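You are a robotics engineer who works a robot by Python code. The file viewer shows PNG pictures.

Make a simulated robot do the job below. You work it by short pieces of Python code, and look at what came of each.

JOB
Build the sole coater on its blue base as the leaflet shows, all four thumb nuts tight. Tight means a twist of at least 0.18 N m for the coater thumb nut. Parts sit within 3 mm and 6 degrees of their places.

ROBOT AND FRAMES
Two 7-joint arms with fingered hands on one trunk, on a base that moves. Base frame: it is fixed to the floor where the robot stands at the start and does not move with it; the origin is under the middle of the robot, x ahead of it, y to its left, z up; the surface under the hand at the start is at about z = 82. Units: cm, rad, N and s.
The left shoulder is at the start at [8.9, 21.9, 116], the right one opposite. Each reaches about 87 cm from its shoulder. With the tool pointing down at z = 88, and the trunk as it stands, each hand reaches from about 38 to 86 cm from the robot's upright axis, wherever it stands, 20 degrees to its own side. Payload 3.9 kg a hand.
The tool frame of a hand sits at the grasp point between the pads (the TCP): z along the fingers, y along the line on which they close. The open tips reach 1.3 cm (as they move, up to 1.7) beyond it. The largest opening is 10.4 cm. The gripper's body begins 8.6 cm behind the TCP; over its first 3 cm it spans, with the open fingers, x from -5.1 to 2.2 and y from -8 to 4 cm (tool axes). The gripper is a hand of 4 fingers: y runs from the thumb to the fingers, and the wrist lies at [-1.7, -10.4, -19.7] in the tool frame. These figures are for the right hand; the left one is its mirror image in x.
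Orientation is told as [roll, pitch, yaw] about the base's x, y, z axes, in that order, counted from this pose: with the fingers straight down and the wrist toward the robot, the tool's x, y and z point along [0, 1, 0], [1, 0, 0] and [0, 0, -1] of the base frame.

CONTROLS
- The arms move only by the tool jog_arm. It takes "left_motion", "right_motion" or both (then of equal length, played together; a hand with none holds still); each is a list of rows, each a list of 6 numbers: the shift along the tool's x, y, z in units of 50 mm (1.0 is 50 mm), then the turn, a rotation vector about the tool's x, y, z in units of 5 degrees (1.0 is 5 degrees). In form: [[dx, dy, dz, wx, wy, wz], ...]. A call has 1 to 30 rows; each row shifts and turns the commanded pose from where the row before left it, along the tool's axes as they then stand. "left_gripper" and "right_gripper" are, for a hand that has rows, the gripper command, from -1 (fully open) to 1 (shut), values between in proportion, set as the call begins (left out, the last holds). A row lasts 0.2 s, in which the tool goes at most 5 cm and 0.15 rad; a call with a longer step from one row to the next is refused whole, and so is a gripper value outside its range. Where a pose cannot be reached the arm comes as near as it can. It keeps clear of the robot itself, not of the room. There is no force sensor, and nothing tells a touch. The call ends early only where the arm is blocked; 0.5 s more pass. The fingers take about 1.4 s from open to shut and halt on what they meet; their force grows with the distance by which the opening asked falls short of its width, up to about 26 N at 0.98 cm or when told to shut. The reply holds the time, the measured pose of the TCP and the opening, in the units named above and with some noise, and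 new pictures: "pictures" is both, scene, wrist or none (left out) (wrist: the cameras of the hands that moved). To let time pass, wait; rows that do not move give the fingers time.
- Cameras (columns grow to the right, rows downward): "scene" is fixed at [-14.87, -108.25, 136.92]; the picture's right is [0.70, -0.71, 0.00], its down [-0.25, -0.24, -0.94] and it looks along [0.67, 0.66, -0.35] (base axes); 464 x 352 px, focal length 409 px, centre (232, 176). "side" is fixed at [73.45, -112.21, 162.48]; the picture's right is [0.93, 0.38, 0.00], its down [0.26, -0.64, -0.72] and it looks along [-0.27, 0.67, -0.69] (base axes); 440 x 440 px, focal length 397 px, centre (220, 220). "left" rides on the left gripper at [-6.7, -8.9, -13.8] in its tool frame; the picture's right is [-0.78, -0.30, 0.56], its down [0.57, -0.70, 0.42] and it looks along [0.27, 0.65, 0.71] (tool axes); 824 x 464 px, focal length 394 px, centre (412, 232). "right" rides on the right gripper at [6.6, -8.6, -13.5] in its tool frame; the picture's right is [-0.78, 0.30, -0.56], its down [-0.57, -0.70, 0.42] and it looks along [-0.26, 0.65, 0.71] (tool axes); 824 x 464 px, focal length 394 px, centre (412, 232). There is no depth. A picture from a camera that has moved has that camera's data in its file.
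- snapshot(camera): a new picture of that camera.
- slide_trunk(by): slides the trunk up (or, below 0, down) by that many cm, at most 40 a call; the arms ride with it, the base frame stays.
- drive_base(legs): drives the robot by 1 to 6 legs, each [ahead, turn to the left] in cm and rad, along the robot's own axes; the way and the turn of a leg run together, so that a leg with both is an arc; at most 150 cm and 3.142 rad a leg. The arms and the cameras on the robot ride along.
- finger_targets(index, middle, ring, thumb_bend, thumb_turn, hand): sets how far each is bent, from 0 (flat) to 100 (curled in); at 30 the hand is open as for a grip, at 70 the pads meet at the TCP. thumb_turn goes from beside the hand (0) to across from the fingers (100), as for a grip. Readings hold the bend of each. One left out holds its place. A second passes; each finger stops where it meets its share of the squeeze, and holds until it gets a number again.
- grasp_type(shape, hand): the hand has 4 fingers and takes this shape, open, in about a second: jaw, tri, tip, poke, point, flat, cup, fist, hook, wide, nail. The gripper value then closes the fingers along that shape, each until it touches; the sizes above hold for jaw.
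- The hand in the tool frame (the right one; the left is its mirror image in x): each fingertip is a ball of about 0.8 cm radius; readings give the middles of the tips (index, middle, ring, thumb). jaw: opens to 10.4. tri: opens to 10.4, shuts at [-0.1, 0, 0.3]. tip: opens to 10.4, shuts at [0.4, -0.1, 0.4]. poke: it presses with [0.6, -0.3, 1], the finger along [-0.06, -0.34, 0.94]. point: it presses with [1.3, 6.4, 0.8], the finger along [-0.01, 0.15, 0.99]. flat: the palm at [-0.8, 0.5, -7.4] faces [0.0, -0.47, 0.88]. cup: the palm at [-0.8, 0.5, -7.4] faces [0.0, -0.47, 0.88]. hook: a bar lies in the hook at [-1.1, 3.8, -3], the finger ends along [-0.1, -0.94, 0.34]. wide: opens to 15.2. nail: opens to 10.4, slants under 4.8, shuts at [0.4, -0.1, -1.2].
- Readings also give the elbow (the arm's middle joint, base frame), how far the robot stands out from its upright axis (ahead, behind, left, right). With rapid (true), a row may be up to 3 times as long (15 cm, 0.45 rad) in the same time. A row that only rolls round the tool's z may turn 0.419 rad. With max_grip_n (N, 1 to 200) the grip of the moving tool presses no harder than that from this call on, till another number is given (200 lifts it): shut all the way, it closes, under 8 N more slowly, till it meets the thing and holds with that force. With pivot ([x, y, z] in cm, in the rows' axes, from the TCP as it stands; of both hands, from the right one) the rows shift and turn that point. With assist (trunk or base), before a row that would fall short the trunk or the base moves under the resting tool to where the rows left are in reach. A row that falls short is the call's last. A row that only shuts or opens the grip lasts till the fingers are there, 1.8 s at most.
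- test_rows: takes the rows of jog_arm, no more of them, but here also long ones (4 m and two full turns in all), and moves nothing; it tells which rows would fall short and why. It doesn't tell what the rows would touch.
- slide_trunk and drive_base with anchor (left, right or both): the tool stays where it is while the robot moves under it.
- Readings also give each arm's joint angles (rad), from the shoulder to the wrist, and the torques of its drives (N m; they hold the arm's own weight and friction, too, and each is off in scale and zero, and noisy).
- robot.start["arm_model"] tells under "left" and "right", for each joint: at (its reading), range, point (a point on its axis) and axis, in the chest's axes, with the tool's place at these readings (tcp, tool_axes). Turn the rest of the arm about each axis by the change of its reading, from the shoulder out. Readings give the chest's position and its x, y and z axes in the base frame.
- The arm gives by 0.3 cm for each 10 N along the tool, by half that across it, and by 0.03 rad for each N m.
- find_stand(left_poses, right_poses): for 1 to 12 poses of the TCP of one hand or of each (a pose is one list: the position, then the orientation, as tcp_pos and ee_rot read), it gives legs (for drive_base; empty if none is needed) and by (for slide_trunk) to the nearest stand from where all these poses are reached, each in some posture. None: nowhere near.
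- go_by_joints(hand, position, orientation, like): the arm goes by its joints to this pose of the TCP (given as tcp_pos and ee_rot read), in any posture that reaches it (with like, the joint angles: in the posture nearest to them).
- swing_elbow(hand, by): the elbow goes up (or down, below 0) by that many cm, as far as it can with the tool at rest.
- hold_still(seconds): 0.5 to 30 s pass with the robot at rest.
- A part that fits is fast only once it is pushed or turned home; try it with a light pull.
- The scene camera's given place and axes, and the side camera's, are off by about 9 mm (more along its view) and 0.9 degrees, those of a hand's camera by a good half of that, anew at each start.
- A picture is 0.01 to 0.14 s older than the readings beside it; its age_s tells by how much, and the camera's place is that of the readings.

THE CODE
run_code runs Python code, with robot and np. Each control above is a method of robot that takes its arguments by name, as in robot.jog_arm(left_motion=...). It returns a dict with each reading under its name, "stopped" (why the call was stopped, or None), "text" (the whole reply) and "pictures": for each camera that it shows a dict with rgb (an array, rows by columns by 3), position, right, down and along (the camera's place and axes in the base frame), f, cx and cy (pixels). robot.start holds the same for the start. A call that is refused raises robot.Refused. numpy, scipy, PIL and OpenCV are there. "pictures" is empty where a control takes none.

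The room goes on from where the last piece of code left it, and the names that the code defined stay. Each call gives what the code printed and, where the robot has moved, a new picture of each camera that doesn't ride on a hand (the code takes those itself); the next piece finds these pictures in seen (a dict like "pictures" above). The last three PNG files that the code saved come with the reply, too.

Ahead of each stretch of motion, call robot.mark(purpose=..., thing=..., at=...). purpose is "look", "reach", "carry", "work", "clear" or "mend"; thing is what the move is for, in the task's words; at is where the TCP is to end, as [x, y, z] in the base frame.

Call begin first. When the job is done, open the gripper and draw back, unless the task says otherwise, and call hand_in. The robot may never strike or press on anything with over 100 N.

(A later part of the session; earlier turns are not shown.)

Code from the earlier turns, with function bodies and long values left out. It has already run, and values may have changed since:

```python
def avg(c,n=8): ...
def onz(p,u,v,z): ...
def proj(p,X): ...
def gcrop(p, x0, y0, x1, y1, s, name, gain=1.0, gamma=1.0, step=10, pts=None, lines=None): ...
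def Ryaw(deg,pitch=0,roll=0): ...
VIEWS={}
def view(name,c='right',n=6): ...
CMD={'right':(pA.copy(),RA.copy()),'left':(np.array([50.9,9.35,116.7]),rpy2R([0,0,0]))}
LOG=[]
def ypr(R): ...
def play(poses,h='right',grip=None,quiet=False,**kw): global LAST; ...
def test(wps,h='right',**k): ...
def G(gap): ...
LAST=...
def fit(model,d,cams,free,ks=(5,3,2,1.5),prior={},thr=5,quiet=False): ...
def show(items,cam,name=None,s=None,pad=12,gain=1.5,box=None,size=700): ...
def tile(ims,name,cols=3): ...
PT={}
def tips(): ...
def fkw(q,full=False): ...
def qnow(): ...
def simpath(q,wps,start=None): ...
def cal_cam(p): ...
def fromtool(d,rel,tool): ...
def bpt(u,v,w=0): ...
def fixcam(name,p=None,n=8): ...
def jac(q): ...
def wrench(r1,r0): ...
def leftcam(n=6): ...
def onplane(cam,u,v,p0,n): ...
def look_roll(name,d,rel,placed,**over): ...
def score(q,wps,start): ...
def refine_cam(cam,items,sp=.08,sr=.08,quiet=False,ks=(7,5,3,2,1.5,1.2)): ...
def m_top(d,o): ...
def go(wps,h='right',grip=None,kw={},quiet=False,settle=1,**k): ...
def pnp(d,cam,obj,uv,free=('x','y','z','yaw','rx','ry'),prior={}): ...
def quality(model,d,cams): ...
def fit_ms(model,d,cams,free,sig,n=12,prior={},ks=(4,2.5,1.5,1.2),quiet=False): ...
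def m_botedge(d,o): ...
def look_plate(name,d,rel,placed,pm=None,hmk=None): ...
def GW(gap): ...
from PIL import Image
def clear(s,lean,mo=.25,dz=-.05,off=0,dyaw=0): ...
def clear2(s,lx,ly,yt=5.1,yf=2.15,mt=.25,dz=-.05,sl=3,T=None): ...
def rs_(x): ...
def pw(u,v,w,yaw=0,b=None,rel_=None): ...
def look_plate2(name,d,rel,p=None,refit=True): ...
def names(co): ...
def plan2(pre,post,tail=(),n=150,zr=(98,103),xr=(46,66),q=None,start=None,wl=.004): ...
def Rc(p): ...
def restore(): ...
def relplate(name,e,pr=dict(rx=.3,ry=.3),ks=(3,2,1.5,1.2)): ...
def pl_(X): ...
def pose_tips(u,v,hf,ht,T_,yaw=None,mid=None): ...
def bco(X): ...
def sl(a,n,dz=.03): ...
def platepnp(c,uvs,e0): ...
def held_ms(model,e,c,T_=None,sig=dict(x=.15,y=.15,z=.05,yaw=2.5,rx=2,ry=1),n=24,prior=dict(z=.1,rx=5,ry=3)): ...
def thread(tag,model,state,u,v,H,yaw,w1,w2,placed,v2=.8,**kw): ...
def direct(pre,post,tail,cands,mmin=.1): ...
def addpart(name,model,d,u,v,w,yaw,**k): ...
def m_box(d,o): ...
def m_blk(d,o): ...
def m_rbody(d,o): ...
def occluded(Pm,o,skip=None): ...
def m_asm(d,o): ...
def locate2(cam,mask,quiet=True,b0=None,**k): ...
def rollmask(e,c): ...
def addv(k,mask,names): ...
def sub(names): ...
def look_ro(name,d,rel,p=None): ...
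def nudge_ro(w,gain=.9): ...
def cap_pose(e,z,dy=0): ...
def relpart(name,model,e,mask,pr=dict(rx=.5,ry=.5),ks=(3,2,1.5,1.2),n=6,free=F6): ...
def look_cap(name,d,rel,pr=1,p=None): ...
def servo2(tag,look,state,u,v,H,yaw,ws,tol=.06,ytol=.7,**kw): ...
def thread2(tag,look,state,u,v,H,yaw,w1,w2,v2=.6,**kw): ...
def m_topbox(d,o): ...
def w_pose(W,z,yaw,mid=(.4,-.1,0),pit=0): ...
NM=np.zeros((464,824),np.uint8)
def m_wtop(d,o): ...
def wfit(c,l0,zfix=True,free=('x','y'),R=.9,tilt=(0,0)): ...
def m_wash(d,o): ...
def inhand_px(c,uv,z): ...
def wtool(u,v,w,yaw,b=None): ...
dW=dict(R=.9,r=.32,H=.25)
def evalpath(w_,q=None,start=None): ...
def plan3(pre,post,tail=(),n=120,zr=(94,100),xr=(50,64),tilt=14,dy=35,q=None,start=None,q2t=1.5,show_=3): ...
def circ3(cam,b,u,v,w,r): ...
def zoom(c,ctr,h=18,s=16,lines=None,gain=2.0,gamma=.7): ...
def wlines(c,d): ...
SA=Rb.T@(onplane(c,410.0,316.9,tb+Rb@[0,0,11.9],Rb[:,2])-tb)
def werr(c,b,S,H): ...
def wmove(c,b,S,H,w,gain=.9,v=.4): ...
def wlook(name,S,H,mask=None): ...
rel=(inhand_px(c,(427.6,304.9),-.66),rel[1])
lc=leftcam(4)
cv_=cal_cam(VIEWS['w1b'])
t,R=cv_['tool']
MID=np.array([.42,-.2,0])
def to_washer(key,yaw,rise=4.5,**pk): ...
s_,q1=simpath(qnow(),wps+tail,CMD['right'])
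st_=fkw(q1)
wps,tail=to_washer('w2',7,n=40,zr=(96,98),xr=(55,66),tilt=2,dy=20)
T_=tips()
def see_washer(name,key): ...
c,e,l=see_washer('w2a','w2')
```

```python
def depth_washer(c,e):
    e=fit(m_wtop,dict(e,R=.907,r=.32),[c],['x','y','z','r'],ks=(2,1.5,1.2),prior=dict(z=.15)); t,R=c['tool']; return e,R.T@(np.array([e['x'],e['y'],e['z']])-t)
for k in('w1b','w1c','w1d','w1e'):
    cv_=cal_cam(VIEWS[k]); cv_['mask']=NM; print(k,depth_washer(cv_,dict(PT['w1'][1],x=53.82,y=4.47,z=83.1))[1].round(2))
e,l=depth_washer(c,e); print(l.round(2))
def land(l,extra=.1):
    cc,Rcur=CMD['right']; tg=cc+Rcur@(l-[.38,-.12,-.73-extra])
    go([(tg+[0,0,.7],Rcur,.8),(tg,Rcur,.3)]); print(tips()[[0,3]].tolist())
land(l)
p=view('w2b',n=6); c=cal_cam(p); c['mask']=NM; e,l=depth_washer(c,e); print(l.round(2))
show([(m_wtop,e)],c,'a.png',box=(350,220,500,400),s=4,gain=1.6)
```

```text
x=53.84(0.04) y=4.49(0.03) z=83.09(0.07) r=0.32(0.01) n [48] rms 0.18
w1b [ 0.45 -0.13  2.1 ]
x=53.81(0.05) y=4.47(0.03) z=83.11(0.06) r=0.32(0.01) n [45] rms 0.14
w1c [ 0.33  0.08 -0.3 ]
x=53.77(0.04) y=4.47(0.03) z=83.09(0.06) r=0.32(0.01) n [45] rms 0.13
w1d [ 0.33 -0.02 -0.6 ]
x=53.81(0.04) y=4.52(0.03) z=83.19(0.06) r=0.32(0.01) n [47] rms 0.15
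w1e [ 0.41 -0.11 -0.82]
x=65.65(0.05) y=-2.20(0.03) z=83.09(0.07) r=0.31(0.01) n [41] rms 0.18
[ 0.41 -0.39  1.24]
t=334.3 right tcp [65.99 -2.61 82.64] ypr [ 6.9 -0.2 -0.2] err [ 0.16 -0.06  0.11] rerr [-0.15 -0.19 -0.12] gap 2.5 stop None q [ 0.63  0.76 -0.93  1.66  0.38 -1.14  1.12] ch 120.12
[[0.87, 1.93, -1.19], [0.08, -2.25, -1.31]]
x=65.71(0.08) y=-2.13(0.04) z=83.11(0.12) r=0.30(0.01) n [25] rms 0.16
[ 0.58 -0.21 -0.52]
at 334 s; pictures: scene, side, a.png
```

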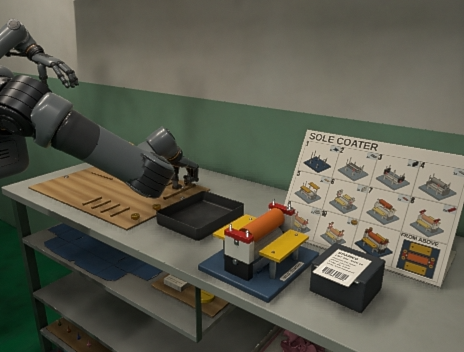

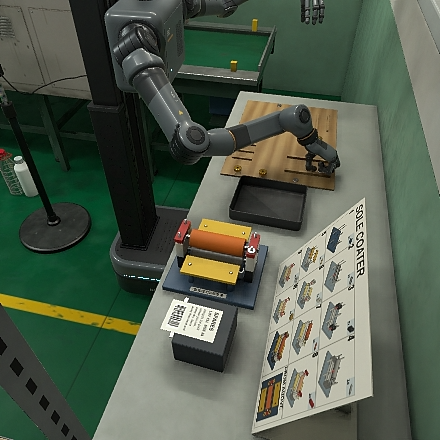

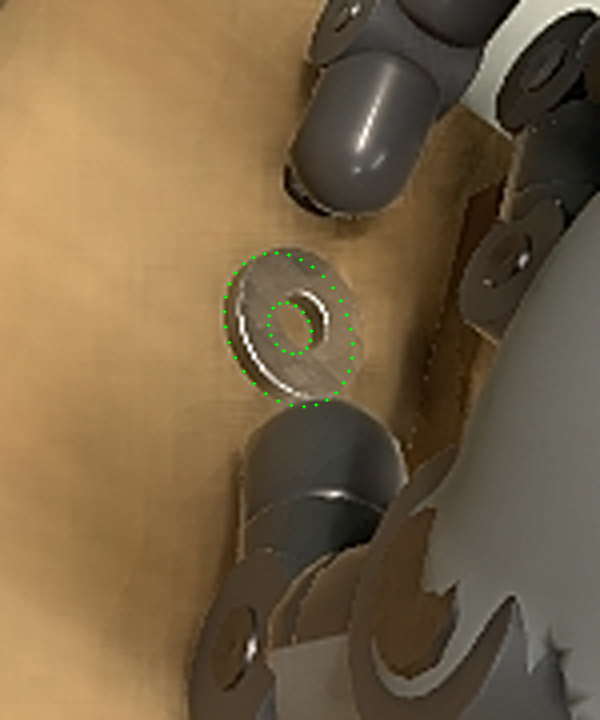

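```python
f_,dt=wrench(LAST,LOG[-2][1]); print(f_.round(1),dt.round(2),inhand_px(c,(425.5,300),-.5).round(2))
for i in range(-14,-7): print(LOG[i][1]['time_s'],LOG[i][1]['right_joint torques'],LOG[i][1]['chest position'][2])
print(LOG[-2][1]['right_joint torques'],LAST['right_joint torques'])
if f_[2]<5:
    cc,Rcur=CMD['right']; r_a=LAST; go([(cc+Rcur@[0,.1,0]+[0,0,-.25],Rcur)],v=.3); print(tips()[[0,3]].tolist(),wrench(LAST,r_a)[0].round(1))
```

```text
[-3.2 -4.2  1.4  0.8 -0.4  0.3] [ 0.38 -1.3  -0.31 -0.19  0.01 -0.04 -0.05] [ 0.46 -0.   -0.5 ]
313.8 [13.61, 2.23, 9.05, 5.09, -1.28, 0.37, 0.06] 120.81
315.1 [12.83, 2.75, 9.05, 6.06, -1.28, 0.4, 0.11] 120.81
315.9 [12.86, 1.99, 8.63, 5.19, -1.34, 0.41, 0.07] 120.81
316.5 [12.24, 2.54, 8.26, 4.73, -0.99, 0.27, 0.12] 120.81
318.5 [10.91, 2.97, 7.12, 4.31, -0.49, 0.04, -0.03] 120.81
319.6 [13.52, 2.93, 8.64, 5.29, -1.16, 0.28, 0.05] 120.81
324.2 [7.02, 11.94, 11.01, 1.04, -1.23, 0.47, 0.09] 120.15
[15.26, 5.43, 9.58, 4.9, -1.23, 0.64, 0.1] [15.64, 4.13, 9.27, 4.71, -1.22, 0.6, 0.05]
t=334.9 right tcp [66.06 -2.65 82.35] ypr [ 6.9 -0.2 -0.1] err [ 0.13 -0.11  0.07] rerr [-0.03 -0.23 -0.12] gap 2.51 stop None q [ 0.63  0.75 -0.93  1.66  0.38 -1.13  1.12] ch 120.12
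[[0.87, 1.93, -1.19], [0.08, -2.25, -1.31]] [ 3.6  4.1 -0.4 -0.7  0.3 -0.2]
at 335 s; pictures: scene, side
```

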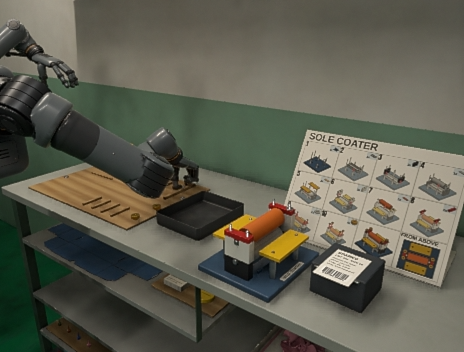

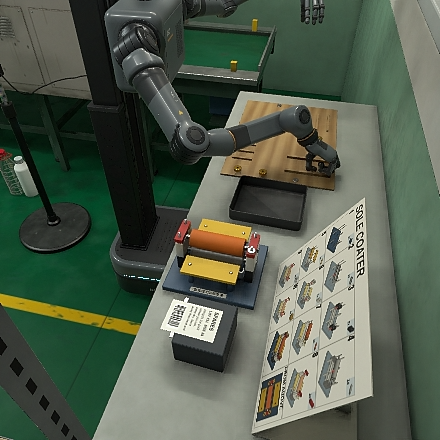

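```python
def fz_wrist(r1,r0):
    J=jac(np.array(r1['right_joint angles'])); dt=np.array(r1['right_joint torques'])-r0['right_joint torques']; j=J[2,4:]
    return -float(j@dt[4:]/(j@j))
r_free=LOG[-3][1]
print([round(fz_wrist(LOG[i][1],LOG[-15][1]),1) for i in range(-15,-9)],round(fz_wrist(LAST,r_free),1),jac(qnow())[2].round(3))
def touch(r_free,need=2.0,step=.2,nmax=3):
    for i in range(nmax):
        f_=fz_wrist(LAST,r_free); print('Fz',round(f_,1),tips()[[0,3]].tolist())
        if f_>need: return True
        cc,Rcur=CMD['right']; go([(cc+[0,0,-step],Rcur)],v=.3)
    f_=fz_wrist(LAST,r_free); print('Fz',round(f_,1)); return f_>need
ok=touch(r_free,step=.25,nmax=2)
if ok:
    play([CMD['right']]*8,grip=1,max_grip_n=5); print(tips().tolist(),round(fz_wrist(LAST,r_free),1))
p=view('w2c',n=6); c=cal_cam(p); Image.fromarray(zoom(c,(428,303),32,12,gain=1.5)).save('a.png')
```

```text
[-0.0, -0.1, -0.4, 2.0, 5.6, 0.9] 2.4 [ 0.544  0.051  0.383  0.227 -0.128  0.057  0.01 ]
Fz 2.4 [[0.87, 1.93, -1.19], [0.08, -2.25, -1.31]]
t=336.6 right tcp [66.08 -2.77 82.39] ypr [ 6.9 -0.2 -0.1] err [ 0.15 -0.23  0.11] rerr [-0.03 -0.23 -0.12] gap 1.09 stop None q [ 0.63  0.75 -0.93  1.66  0.38 -1.13  1.12] ch 120.12
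[[0.82, 1.14, -1.13], [-1.09, -0.28, -5.31], [-2.96, -0.7, -6.13], [-0.03, -1.68, -1.31]] 4.7
at 337 s; pictures: scene, side, a.png
```

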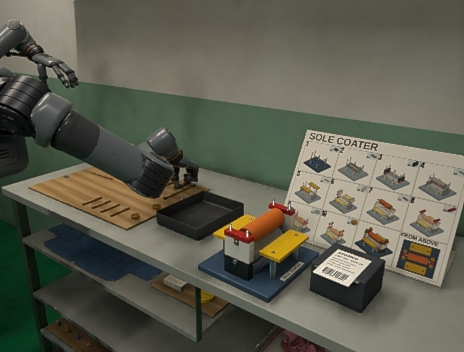

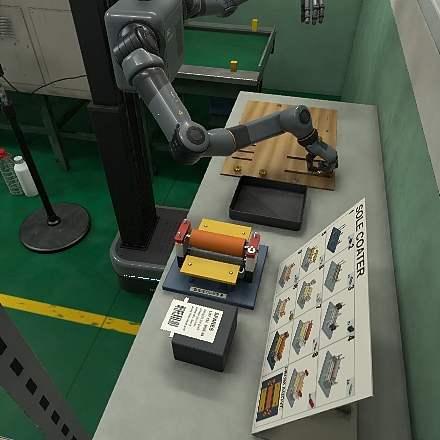

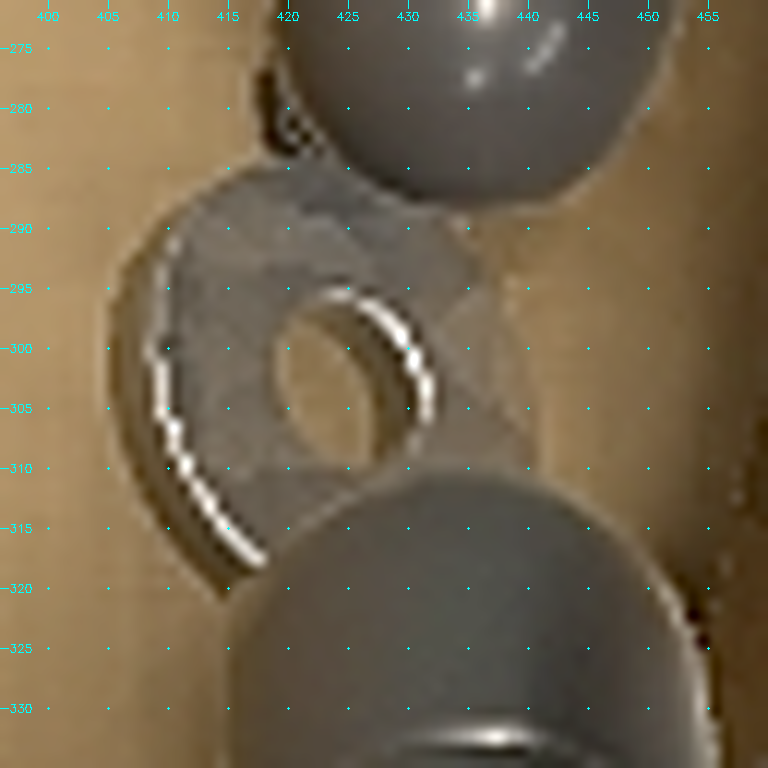

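```python
rel=(inhand_px(c,(425.0,303.0),-.66),rel[1]); print(rel[0])
def carry_small(u,v,yaw,wtop,lift=5,**pk):
    cc,Rcur=CMD['right']; end=wtool(u,v,wtop,yaw); pre=[(cc+[0,0,1.6],Rcur,.8),(cc+[0,0,lift],Rcur,2.2)]; post=[(end[0]+[0,2,2.6],end[1]),end+(1.5,)]; tail=[wtool(u,v,11,yaw)]
    return plan3(pre,post,tail,**pk),tail
wps,tail=carry_small(8.7,2.3,-50,11.9+.25+.6,n=50,zr=(95,98),xr=(55,64),tilt=3,dy=25); test(wps+tail)
robot.mark(purpose='carry',thing='second washer',at=tail[0][0].tolist())
go(wps,v=4,w=.12,acc=1.1); print(tips().tolist())
SB=np.array([8.69,2.3,11.9]); c,b=wlook('w2d',SB,.25)
def wshow(c,b,S,S2):
    L2=circ3(c,b,*S2[:2],11.9,.19); ctr=L2.mean(0)
    return [show([(m_asm,b)],c,box=(260,180,520,440),s=2,gain=1.4),zoom(c,(420,308),30,11,lines=wlines(c,fromtool(dW,rel,c['tool']))+[circ3(c,b,*S[:2],11.9,.19),circ3(c,b,*S[:2],10.52,.3)],gain=2.2),zoom(c,ctr,16,14,lines=[L2],gain=1.6)]
tile(wshow(c,b,SB,SA),'a.png')
```

```text
[ 0.519 -0.27  -0.66 ]
via [58.9  0.6 95.4 -0.7  0.2  0.1] marg 0.32 q2 1.50 q6 -1.15 [-0.39  1.43  0.15  1.89  0.74 -1.25  1.44] 20
every row is in reach
right fingertips at the last pose, as now bent (base frame): [[59.0, -50.0, 95.1], [56.7, -50.2, 99.2], [55.0, -51.1, 100.0], [56.6, -48.4, 95.2]]
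t=341.0 right tcp [ 57.84 -49.7   95.67] ypr [-49.8  -0.4  -0.1] err [ 0.21 -0.07  0.  ] rerr [-0.34 -0.21  0.21] gap 0.9 stop None q [-0.37  1.42  0.19  1.9   0.75 -1.3   1.4 ] ch 120.1
[[0.83, 1.0, -1.12], [-1.1, -0.23, -5.64], [-3.03, -0.53, -6.39], [-0.03, -1.68, -1.31]]
x=49.42(0.01) y=-52.38(0.02) z=83.64(0.05) yaw=6.80(0.05) rx=0.06(0.09) ry=0.09(0.04) n [85] rms 0.23
err [ 0.228 -0.127 12.4  ] true-cmd [ 0.238 -0.105 -0.098] [-0.33 -0.23  0.34]
at 341 s; pictures: scene, side, a.png
```

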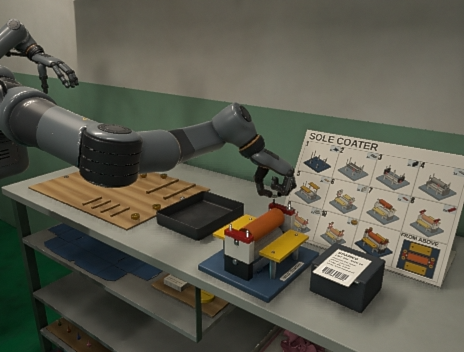

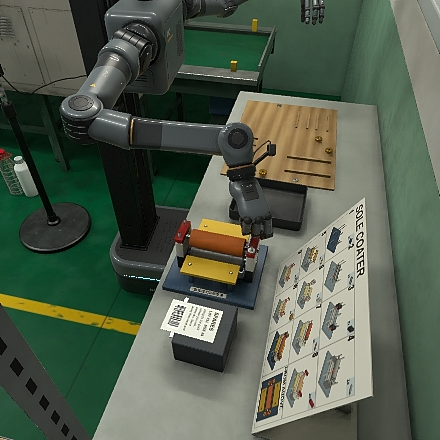

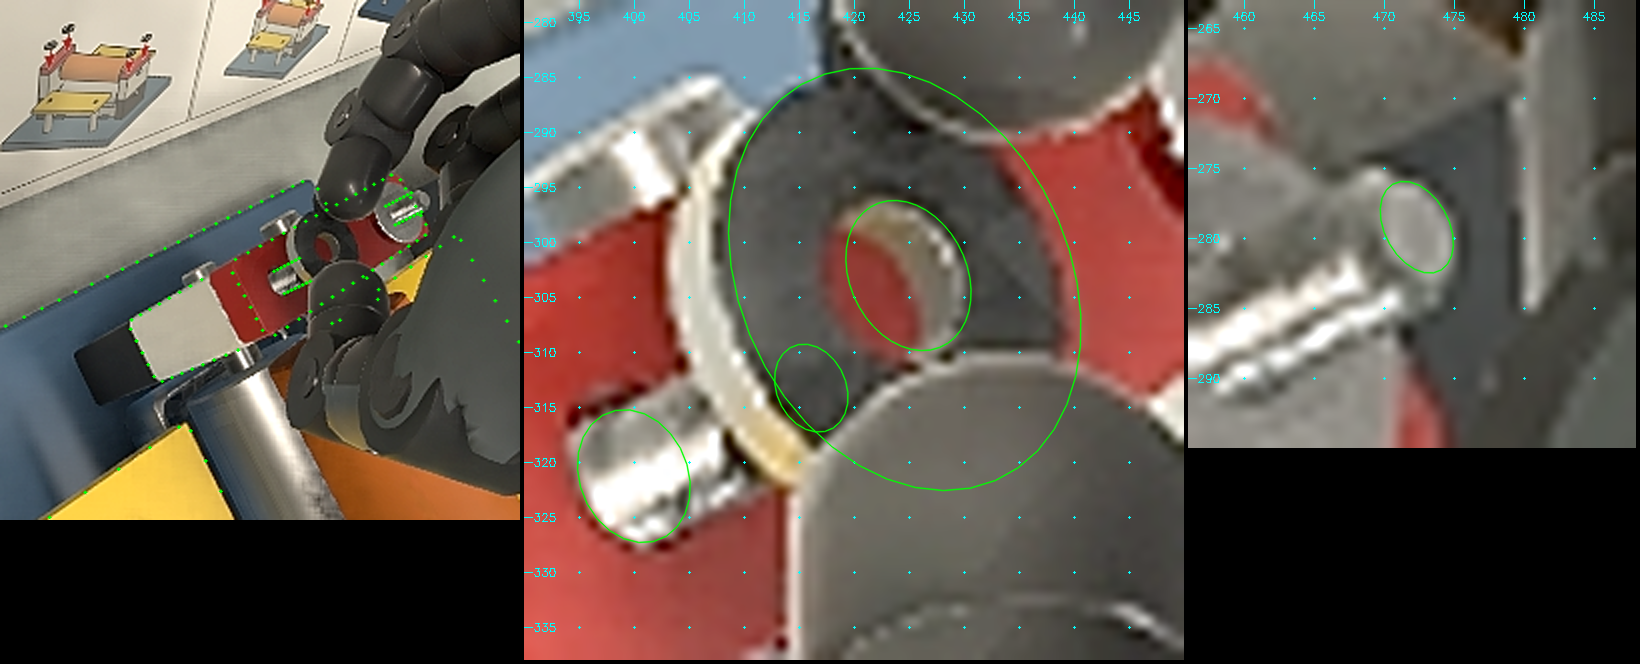

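```python
rel=(inhand_px(c,(423.4,303.6),-.63),rel[1]); print(rel[0],werr(c,b,SB,.25))
def put_washer(tag,S,c,b):
    ims=[]
    for i in range(3):
        wmove(c,b,S,.25,12.1 if i==0 else 12.05); c,b=wlook(f'{tag}{i}',S,.25); er=werr(c,b,S,.25)
        if np.hypot(*er[:2])<.07: break
    z_=lambda:zoom(c,(420,308),30,10,lines=wlines(c,fromtool(dW,rel,c['tool']))+[circ3(c,b,*S[:2],11.9,.19),circ3(c,b,*S[:2],10.52,.3)],gain=2.2)
    ims.append(z_())
    if np.hypot(*er[:2])<.07:
        wmove(c,b,S,.25,11.15,gain=.7,v=.22); c,b=wlook(tag+'in',S,.25); print(tips()[[0,3]].tolist()); ims.append(z_())
    tile(ims,'a.png'); return c,b
c,b=put_washer('w2s',SB,c,b)
```

```text
[ 0.571 -0.327 -0.63 ] [ 0.24  -0.051 12.37 ]
x=49.46(0.01) y=-52.34(0.03) z=83.65(0.05) yaw=6.78(0.05) rx=0.07(0.09) ry=0.11(0.04) n [82] rms 0.23
err [-0.047  0.006 12.138] true-cmd [ 0.165 -0.102 -0.06 ] [-0.33 -0.23  0.29]
x=49.48(0.01) y=-52.37(0.03) z=83.62(0.05) yaw=6.77(0.05) rx=0.02(0.09) ry=0.10(0.06) n [65] rms 0.22
err [-0.08   0.025 11.166] true-cmd [ 0.1   -0.088 -0.044] [-0.33 -0.33  0.29]
[[0.84, 0.64, -1.36], [-0.04, -1.22, -1.34]]
at 343 s; pictures: scene, side, a.png
```

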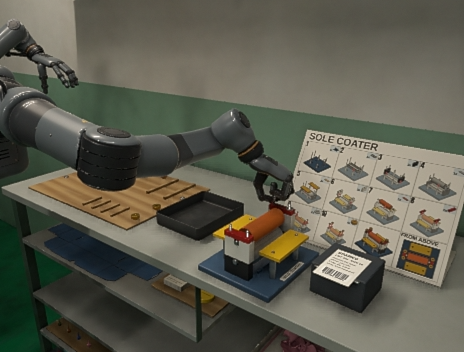

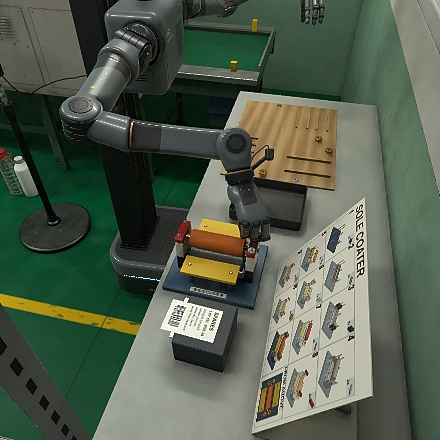

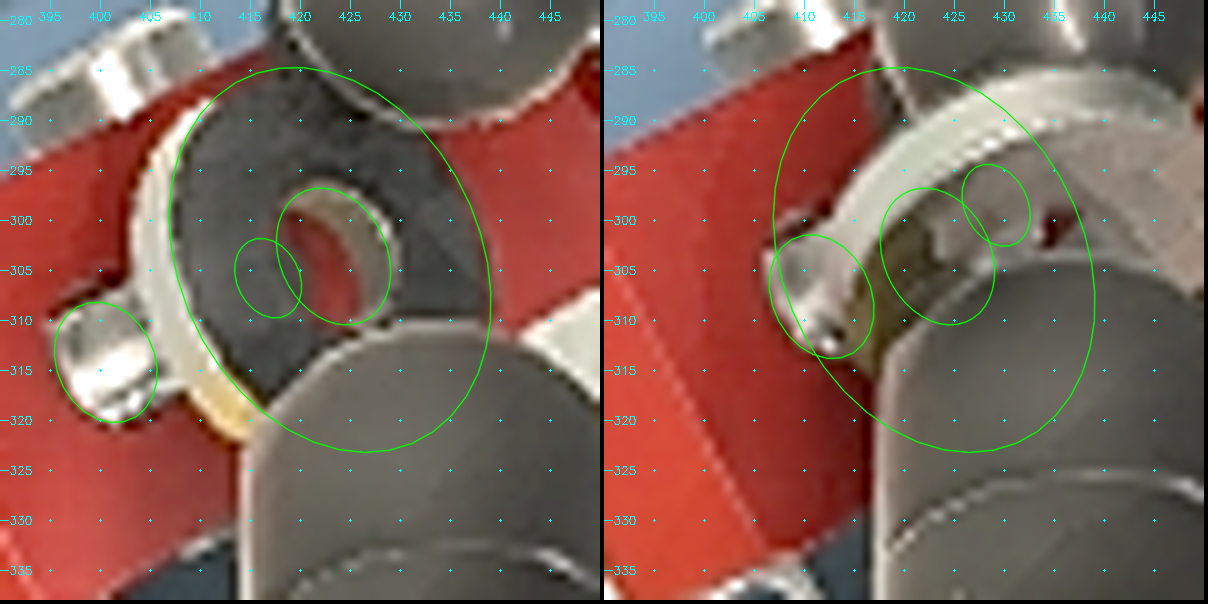

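```python
p=view('w2x',n=10); c=cal_cam(p); print(p['read']['right_fingertips'])
tp=c['tool'][0]+tips()@c['tool'][1].T
ims=[gcrop(c,390,260,480,345,10,None,1.9,.75,5,pts=proj(c,tp[[0,3]]),lines=[circ3(c,b,*SB[:2],11.9,.19)])]
sc=fixcam('side'); uu=proj(sc,bpt(8.7,2.3,12)); ims.append(gcrop(sc,uu[0]-20,uu[1]-20,uu[0]+20,uu[1]+20,16,None,1.5,.9,10))
tile(ims,'a.png')
```

```text
[[0.84, 0.64, -1.36], [-1.1, -0.23, -5.64], [-3.03, -0.53, -6.39], [-0.04, -1.22, -1.34]]
at 343 s; pictures: a.png
```

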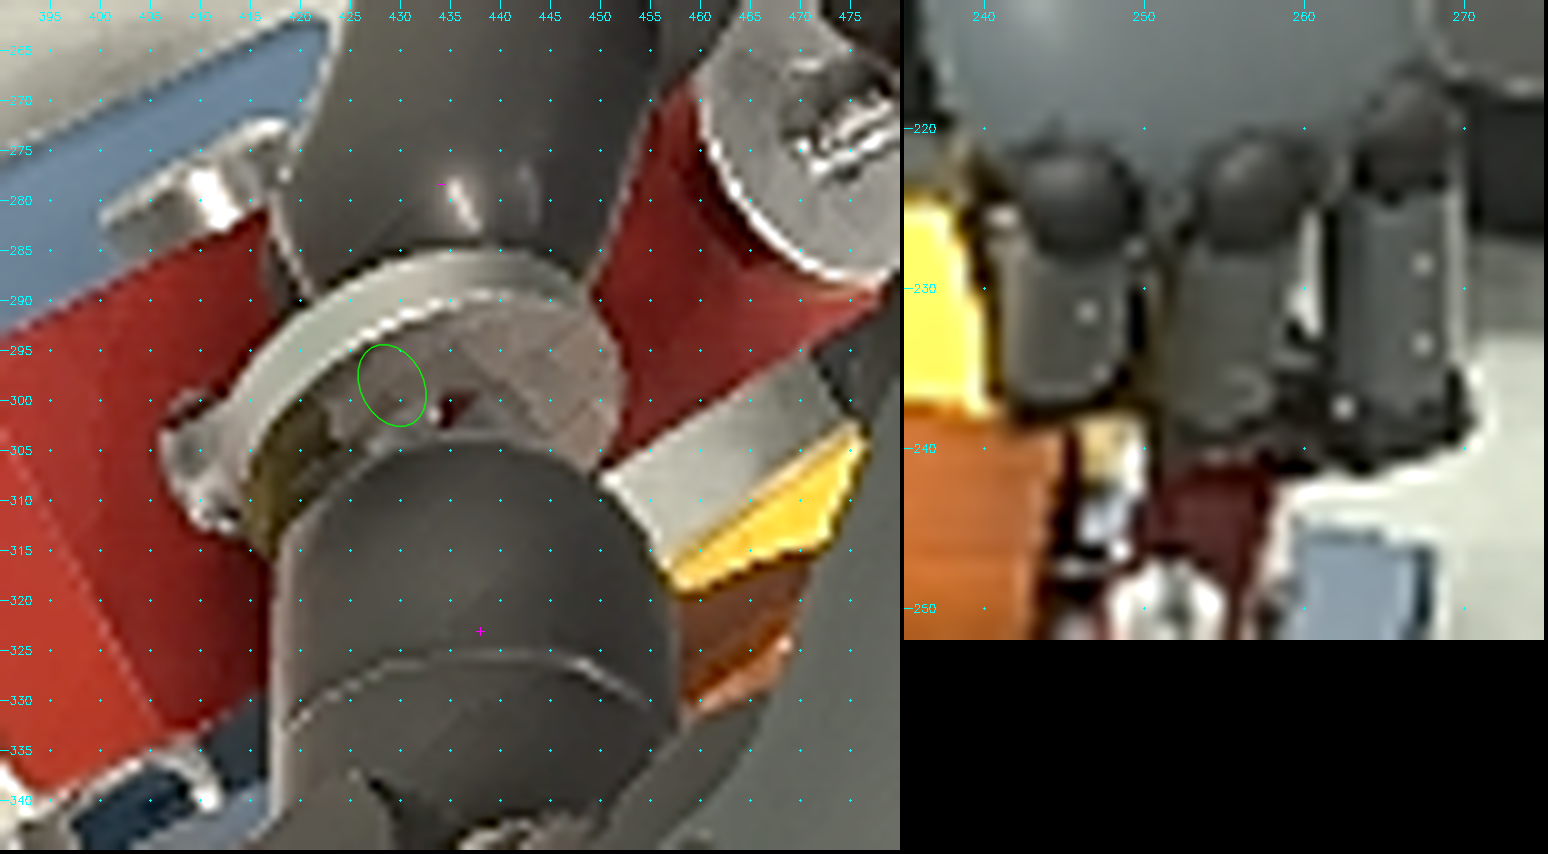

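```python
import inspect
print({k:v for k,v in LAST.items() if k not in('pictures','text')})
print(CMD['right'][0], ypr(CMD['right'][1]))
p=view('rec0',n=10); c=cal_cam(p)
Image.fromarray(np.clip(p['rgb'],0,255).astype(np.uint8)).save('b.png')
ims=[zoom(c,(432,305),36,12,gain=2.2)]
tile(ims,'a.png')
sd=avg('side',8); 
print(proj(sd,np.array([[57.6,-49.5,95.]])))
lc=leftcam(8); Image.fromarray(np.clip(lc['rgb'],0,255).astype(np.uint8)).save('c.png')
```

```text
{'stopped': None, 'time_s': 343.2, 'left_tcp_pos': [45.88, 44.26, 113.89], 'left_ee_rot': [-0.004, -0.258, -1.129], 'left_finger_gap': 10.38, 'left_shape': 'jaw', 'left_bend': [30.0, 30.0, 30.0, 30.0, 98.0], 'left_fingertips': [[-1.21, 5.9, 0.3], [1.07, 5.9, 0.39], [3.49, 5.98, -0.06], [0.01, -5.98, 0.05]], 'left_joint angles': [0.607, 1.182, 0.059, 1.58, 2.044, -1.684, -0.833], 'left_joint torques': [12.58, 9.68, 11.58, 2.79, 0.56, 0.99, -0.1], 'left_elbow': [10.45, 50.97, 114.52], 'right_tcp_pos': [57.49, -49.61, 94.43], 'right_ee_rot': [0.0, -0.007, -0.87], 'right_finger_gap': 0.48, 'right_shape': 'nail', 'right_bend': [76.0, 100.0, 100.0, 50.0, 100.0], 'right_fingertips': [[0.84, 0.64, -1.36], [-1.1, -0.23, -5.64], [-3.03, -0.53, -6.39], [-0.04, -1.22, -1.34]], 'right_joint angles': [-0.379, 1.401, 0.166, 1.902, 0.724, -1.278, 1.415], 'right_joint torques': [7.38, 12.07, 10.33, 1.67, -0.8, 0.36, 0.0], 'right_elbow': [14.94, -48.83, 115.59], "right joints allow a turn about the tool's z of": [1.92, -2.793], 'trunk travel left (down, up)': [-65.4, 28.6], 'robot x, y, heading': [-0.15, -0.15, 0.217], 'stands out': [60.0, 24.2, 54.5, 66.1], 'chest position': [0.05, -0.04, 120.1], 'chest axes': [[0.9774, 0.2113, 0.0001], [-0.2113, 0.9774, -0.0001], [-0.0001, 0.0001, 1.0]]}
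[ 57.437 -49.608  94.413] [-50.   0.   0.]
[[258.301 238.835]]
at 343 s; pictures: b.png, a.png, c.png
```

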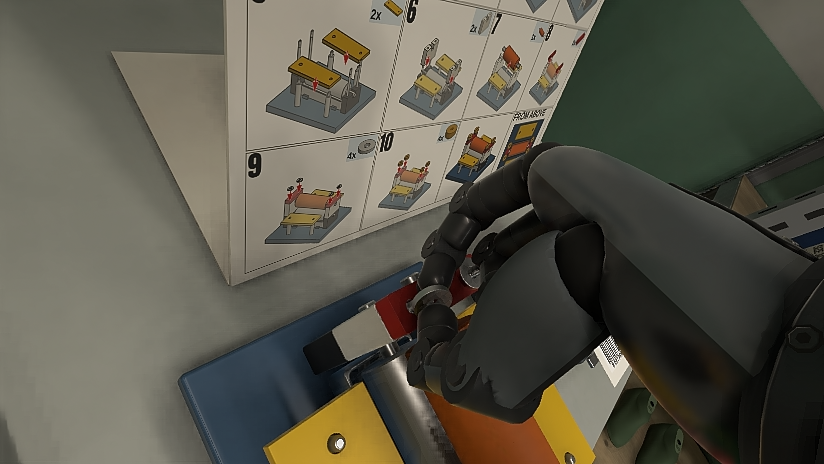

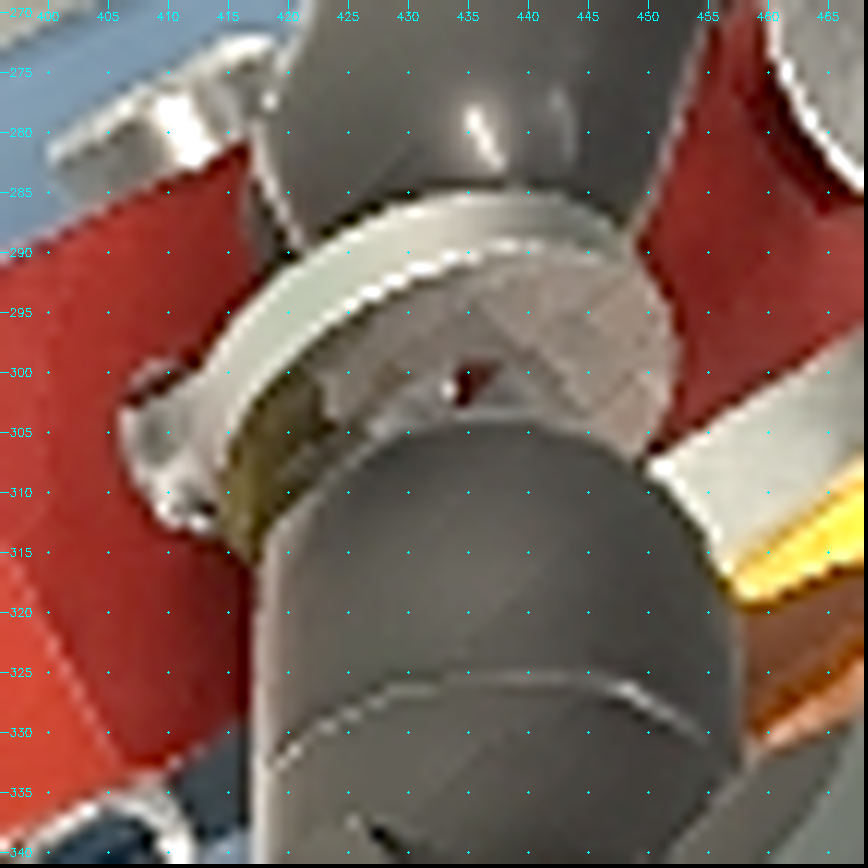

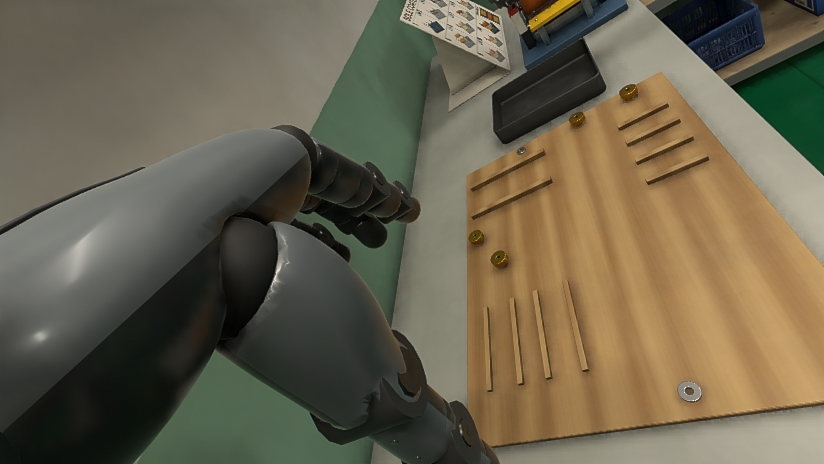

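```python
from scipy.optimize import least_squares
pts=np.array([(414.3,312),(415,306),(418,301),(423,295.5),(430,291.5),(438,289.5),(445,290),(450,293.5),(452.3,299),(451.5,305),(450,307.5)])
t,R=c['tool']
def cpts(x,off=0,r=.9):
    n=np.array([np.cos(x[3])*np.cos(x[4]),np.sin(x[3])*np.cos(x[4]),np.sin(x[4])]); a=np.cross(n,[0,0,1.]);a/=np.linalg.norm(a); b_=np.cross(n,a); th=np.linspace(0,2*np.pi,721)
    return x[:3]+off*n+r*np.outer(np.cos(th),a)+r*np.outer(np.sin(th),b_),n
def res(x):
    P,_=cpts(x); uv=proj(c,t+P@R.T); return np.min(np.linalg.norm(uv[None]-pts[:,None],axis=2),1)
for az,el in [(-2,0),(-2,-.5),(-2,.5),(0,-1.2),(1,0)]:
    s=least_squares(res,[.4,-.3,-1.1,az,el]); print(s.x[:3].round(2),cpts(s.x)[1].round(2),round(s.cost,3))
```

```text
[ 0.44 -0.61 -1.35] [-0.35 -0.77 -0.53] 0.073
[ 0.42 -0.59 -1.33] [-0.35 -0.78 -0.52] 0.082
[ 0.52 -0.65 -1.43] [-0.89 -0.06  0.45] 0.07
[ 0.5  -0.61 -1.39] [ 0.89  0.07 -0.45] 0.075
[ 0.46 -0.65 -1.41] [0.35 0.77 0.53] 0.068
at 343 s; pictures: none, as the robot has not moved
```

```python
cc,Rcur=CMD['right']
for yaw in (-15,5):
    spot=dict(x=48.5,y=0.5)
    pre=[(cc+[0,0,1.6],Rcur,.8),(cc+[0,0,4.5],Rcur,2)]
    post=[w_pose(spot,88,yaw,MID),w_pose(spot,83.2,yaw,MID)+(1.6,)]; tail=[w_pose(spot,82.3,yaw,MID)]
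    w_=plan3(pre,post,tail,n=80); globals()[f'W_{abs(yaw)}']=w_
lc=leftcam(4); Image.fromarray(gcrop(lc,440,100,760,320,3,None,1.3,.9,20,pts=proj(lc,np.array([[48.5,.5,82.87],[53,.5,82.87],[44,.5,82.87]])))).save('a.png'); print(lc['position'])
```

```text
via [59.   0.3 94.7 -3.4 -4.8  4. ] marg 0.17 q2 1.46 q6 -1.30 [ 0.52  0.74 -1.17  2.1   0.11 -1.7   1.77] 22
via [57.2  0.6 95.2  1.3  1.   4.5] marg 0.15 q2 1.49 q6 -1.28 [ 0.46  0.85 -1.13  2.16  0.11 -1.43  1.48] 22
[ 35.061  52.079 124.907]
at 343 s; pictures: a.png
```

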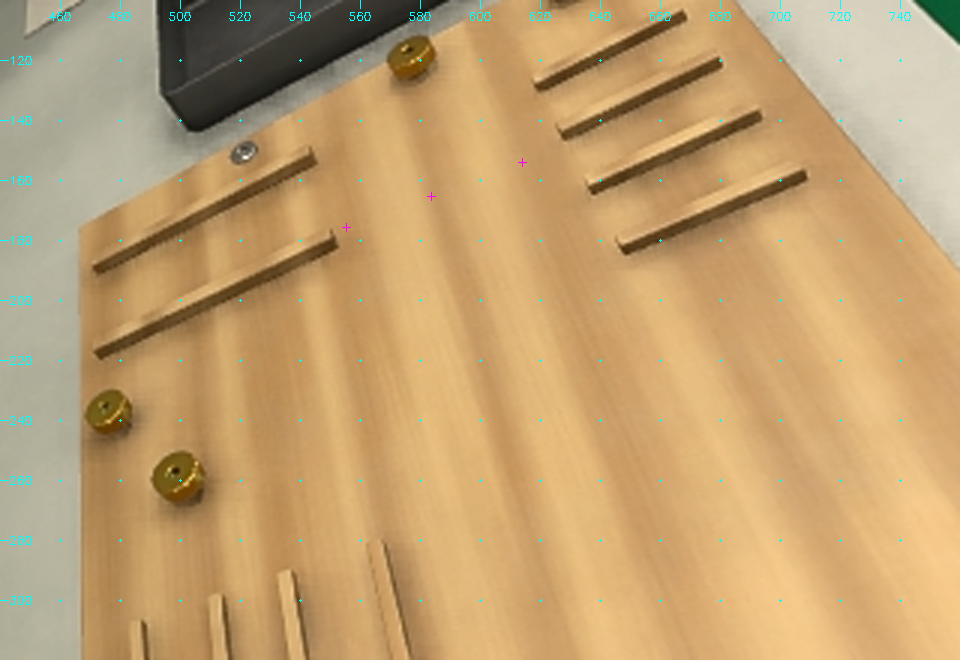

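```python
cc,Rcur=CMD['right']; yaw=0; spot=dict(x=48.0,y=-0.5)
pre=[(cc+[0,0,1.6],Rcur,.8),(cc+[0,0,4.5],Rcur,2)]
post=[w_pose(spot,88,yaw,MID),w_pose(spot,83.1,yaw,MID)+(1.6,)]; tail=[w_pose(spot,82.3,yaw,MID)]
w_=plan3(pre,post,tail,n=80)
m,E,q2,q6,qe,n_=evalpath(w_+tail); print(m,E,q2,q6)
assert m>.1 and E<.005 and q2<1.8
robot.mark(purpose='mend',thing='washer',at=post[-1][0].round(1).tolist())
go(w_,v=3.5); r_free=LAST
p=view('rec1',n=8); c=cal_cam(p); print(tips()[[0,3]])
lc=leftcam(8); u=proj(lc,np.array([48,-.5,83.5]))
tile([zoom(c,(432,305),36,10,gain=1.6),zoom(lc,u,36,10,gain=1.4)],'a.png')
```

```text
via [59.5  0.6 94.8  0.6 -2.8  4.3] marg 0.18 q2 1.49 q6 -1.30 [ 0.45  0.85 -1.13  2.18  0.09 -1.49  1.55] 22
0.17939915863466727 0.00018062849954735363 1.4902189452354175 -1.297612856455908
t=348.3 right tcp [48.29 -0.85 83.1 ] ypr [ 0.  -0.2  0.1] err [0.09 0.07 0.  ] rerr [ 0.06 -0.17  0.  ] gap 0.0 stop None q [ 0.42  0.83 -1.09  2.17  0.08 -1.5   1.51] ch 120.68
[[ 0.68  0.43 -1.23]
 [ 0.   -1.03 -1.44]]
at 348 s; pictures: scene, side, a.png
```

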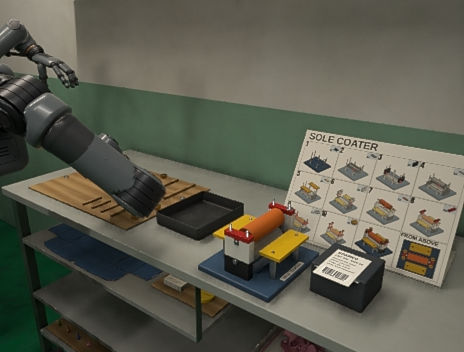

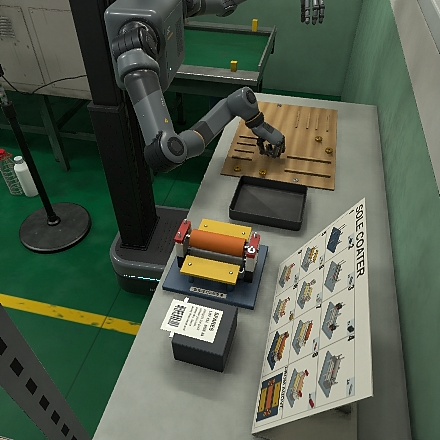

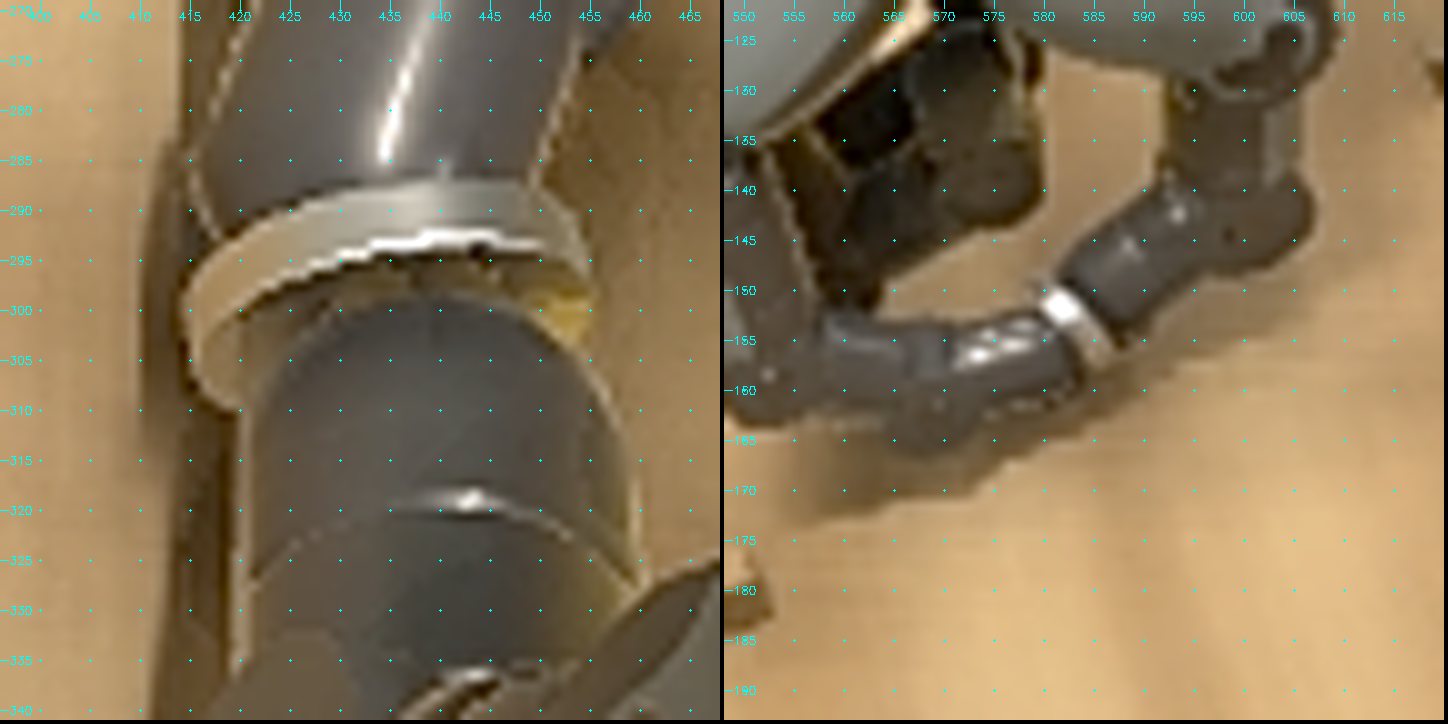

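```python
t,R=c['tool']
pts=np.array([(418.5,309),(418.3,305.5),(420.3,302),(425,298),(432,295),(440,293.3),(448,293.8),(453,296.3),(455,300)])
pts2=np.array([(414.5,302),(416,296),(421,292),(429,288.8),(438,287),(447,287.3)])
def res2(x):
    P,_=cpts(x); uv=proj(c,t+P@R.T); P2,_=cpts(x,-.25); uv2=proj(c,t+P2@R.T)
    return np.r_[np.min(np.linalg.norm(uv[None]-pts[:,None],axis=2),1),np.min(np.linalg.norm(uv2[None]-pts2[:,None],axis=2),1),(x[2]+1.35)/.15]
s=least_squares(res2,[.35,-.45,-1.35,-1.9,-.3]); print(s.x[:3].round(2),cpts(s.x)[1].round(2),round(s.cost,3))
P=np.r_[cpts(s.x)[0],cpts(s.x,-.25)[0]]; print('lowest',P[P[:,2].argmax()].round(2),(t+P@R.T)[:,2].min())
u=proj(lc,np.array([48,-.5,83.5]))
tile([zoom(c,(432,305),36,10,gain=1.6,lines=[proj(c,t+cpts(s.x,o)[0]@R.T) for o in(0,-.25)]),zoom(lc,u,20,18,gain=1.4,lines=[proj(lc,t+cpts(s.x,o)[0]@R.T) for o in(0,-.25)])],'a.png')
```

```text
[ 0.35 -0.36 -1.31] [-0.47 -0.87 -0.16] 8.651
lowest [ 0.4  -0.27 -0.38] 83.44474013591724
at 348 s; pictures: a.png
```

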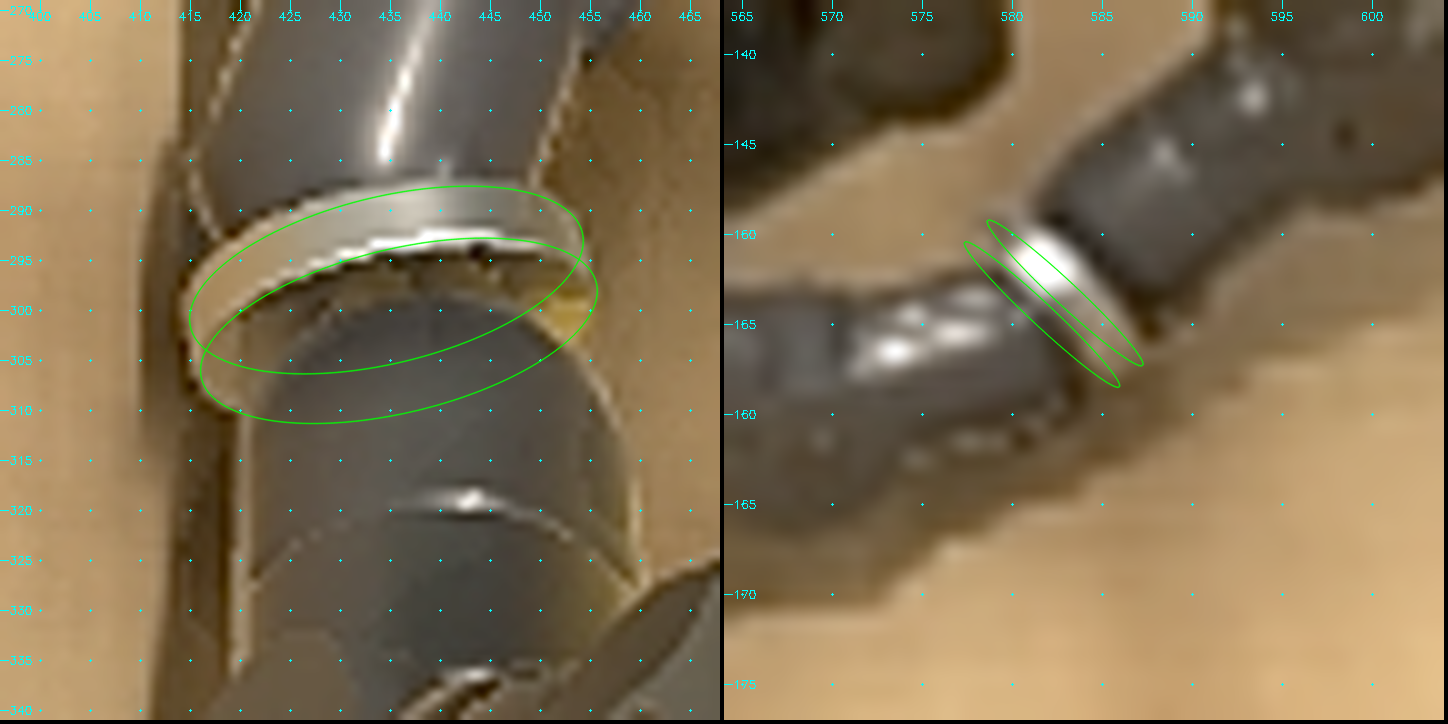

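```python
cc,Rcur=CMD['right']
robot.mark(purpose='mend',thing='washer',at=[48.6,-0.7,82.5])
go([(cc+[0,0,-.62],Rcur,.4),(cc+Rcur@[.15,.3,0]+[0,0,-.64],Rcur,.2)],settle=0,rad=.1)
print(fz_wrist(LAST,r_free),tips()[[0,3]].tolist())
p=view('rec2',n=4); c=cal_cam(p); ims=[zoom(c,(432,305),45,8,gain=1.6)]
cc,Rcur=CMD['right']
go([(cc+Rcur@[.15,.3,0]+[0,0,.1],Rcur,.2)],grip=G(2.6),settle=2)
p=view('rec3',n=8); c=cal_cam(p); print(tips()[[0,3]])
lc=leftcam(8); u=proj(lc,np.array([48,-.5,83.5]))
tile(ims+[zoom(c,(432,305),60,6,gain=1.6),zoom(lc,u,36,10,gain=1.4)],'a.png',cols=2)
```

```text
t=349.3 right tcp [48.79 -0.78 82.21] ypr [ 0.  -0.2  0.1] err [ 0.29 -0.01 -0.25] rerr [ 0.06 -0.17  0.  ] gap 0.0 stop None q [ 0.42  0.83 -1.11  2.14  0.07 -1.48  1.52] ch 120.77
0.5647673922980806 [[0.64, 0.31, -1.28], [0.0, -1.03, -1.44]]
t=350.6 right tcp [48.91 -0.67 82.56] ypr [ 0.  -0.2  0.1] err [ 0.11 -0.05  0.  ] rerr [ 0.06 -0.17  0.  ] gap 2.61 stop None q [ 0.43  0.83 -1.11  2.14  0.08 -1.48  1.52] ch 120.77
[[ 0.89  2.02 -1.24]
 [-0.01 -2.24 -1.35]]
at 351 s; pictures: scene, side, a.png
```

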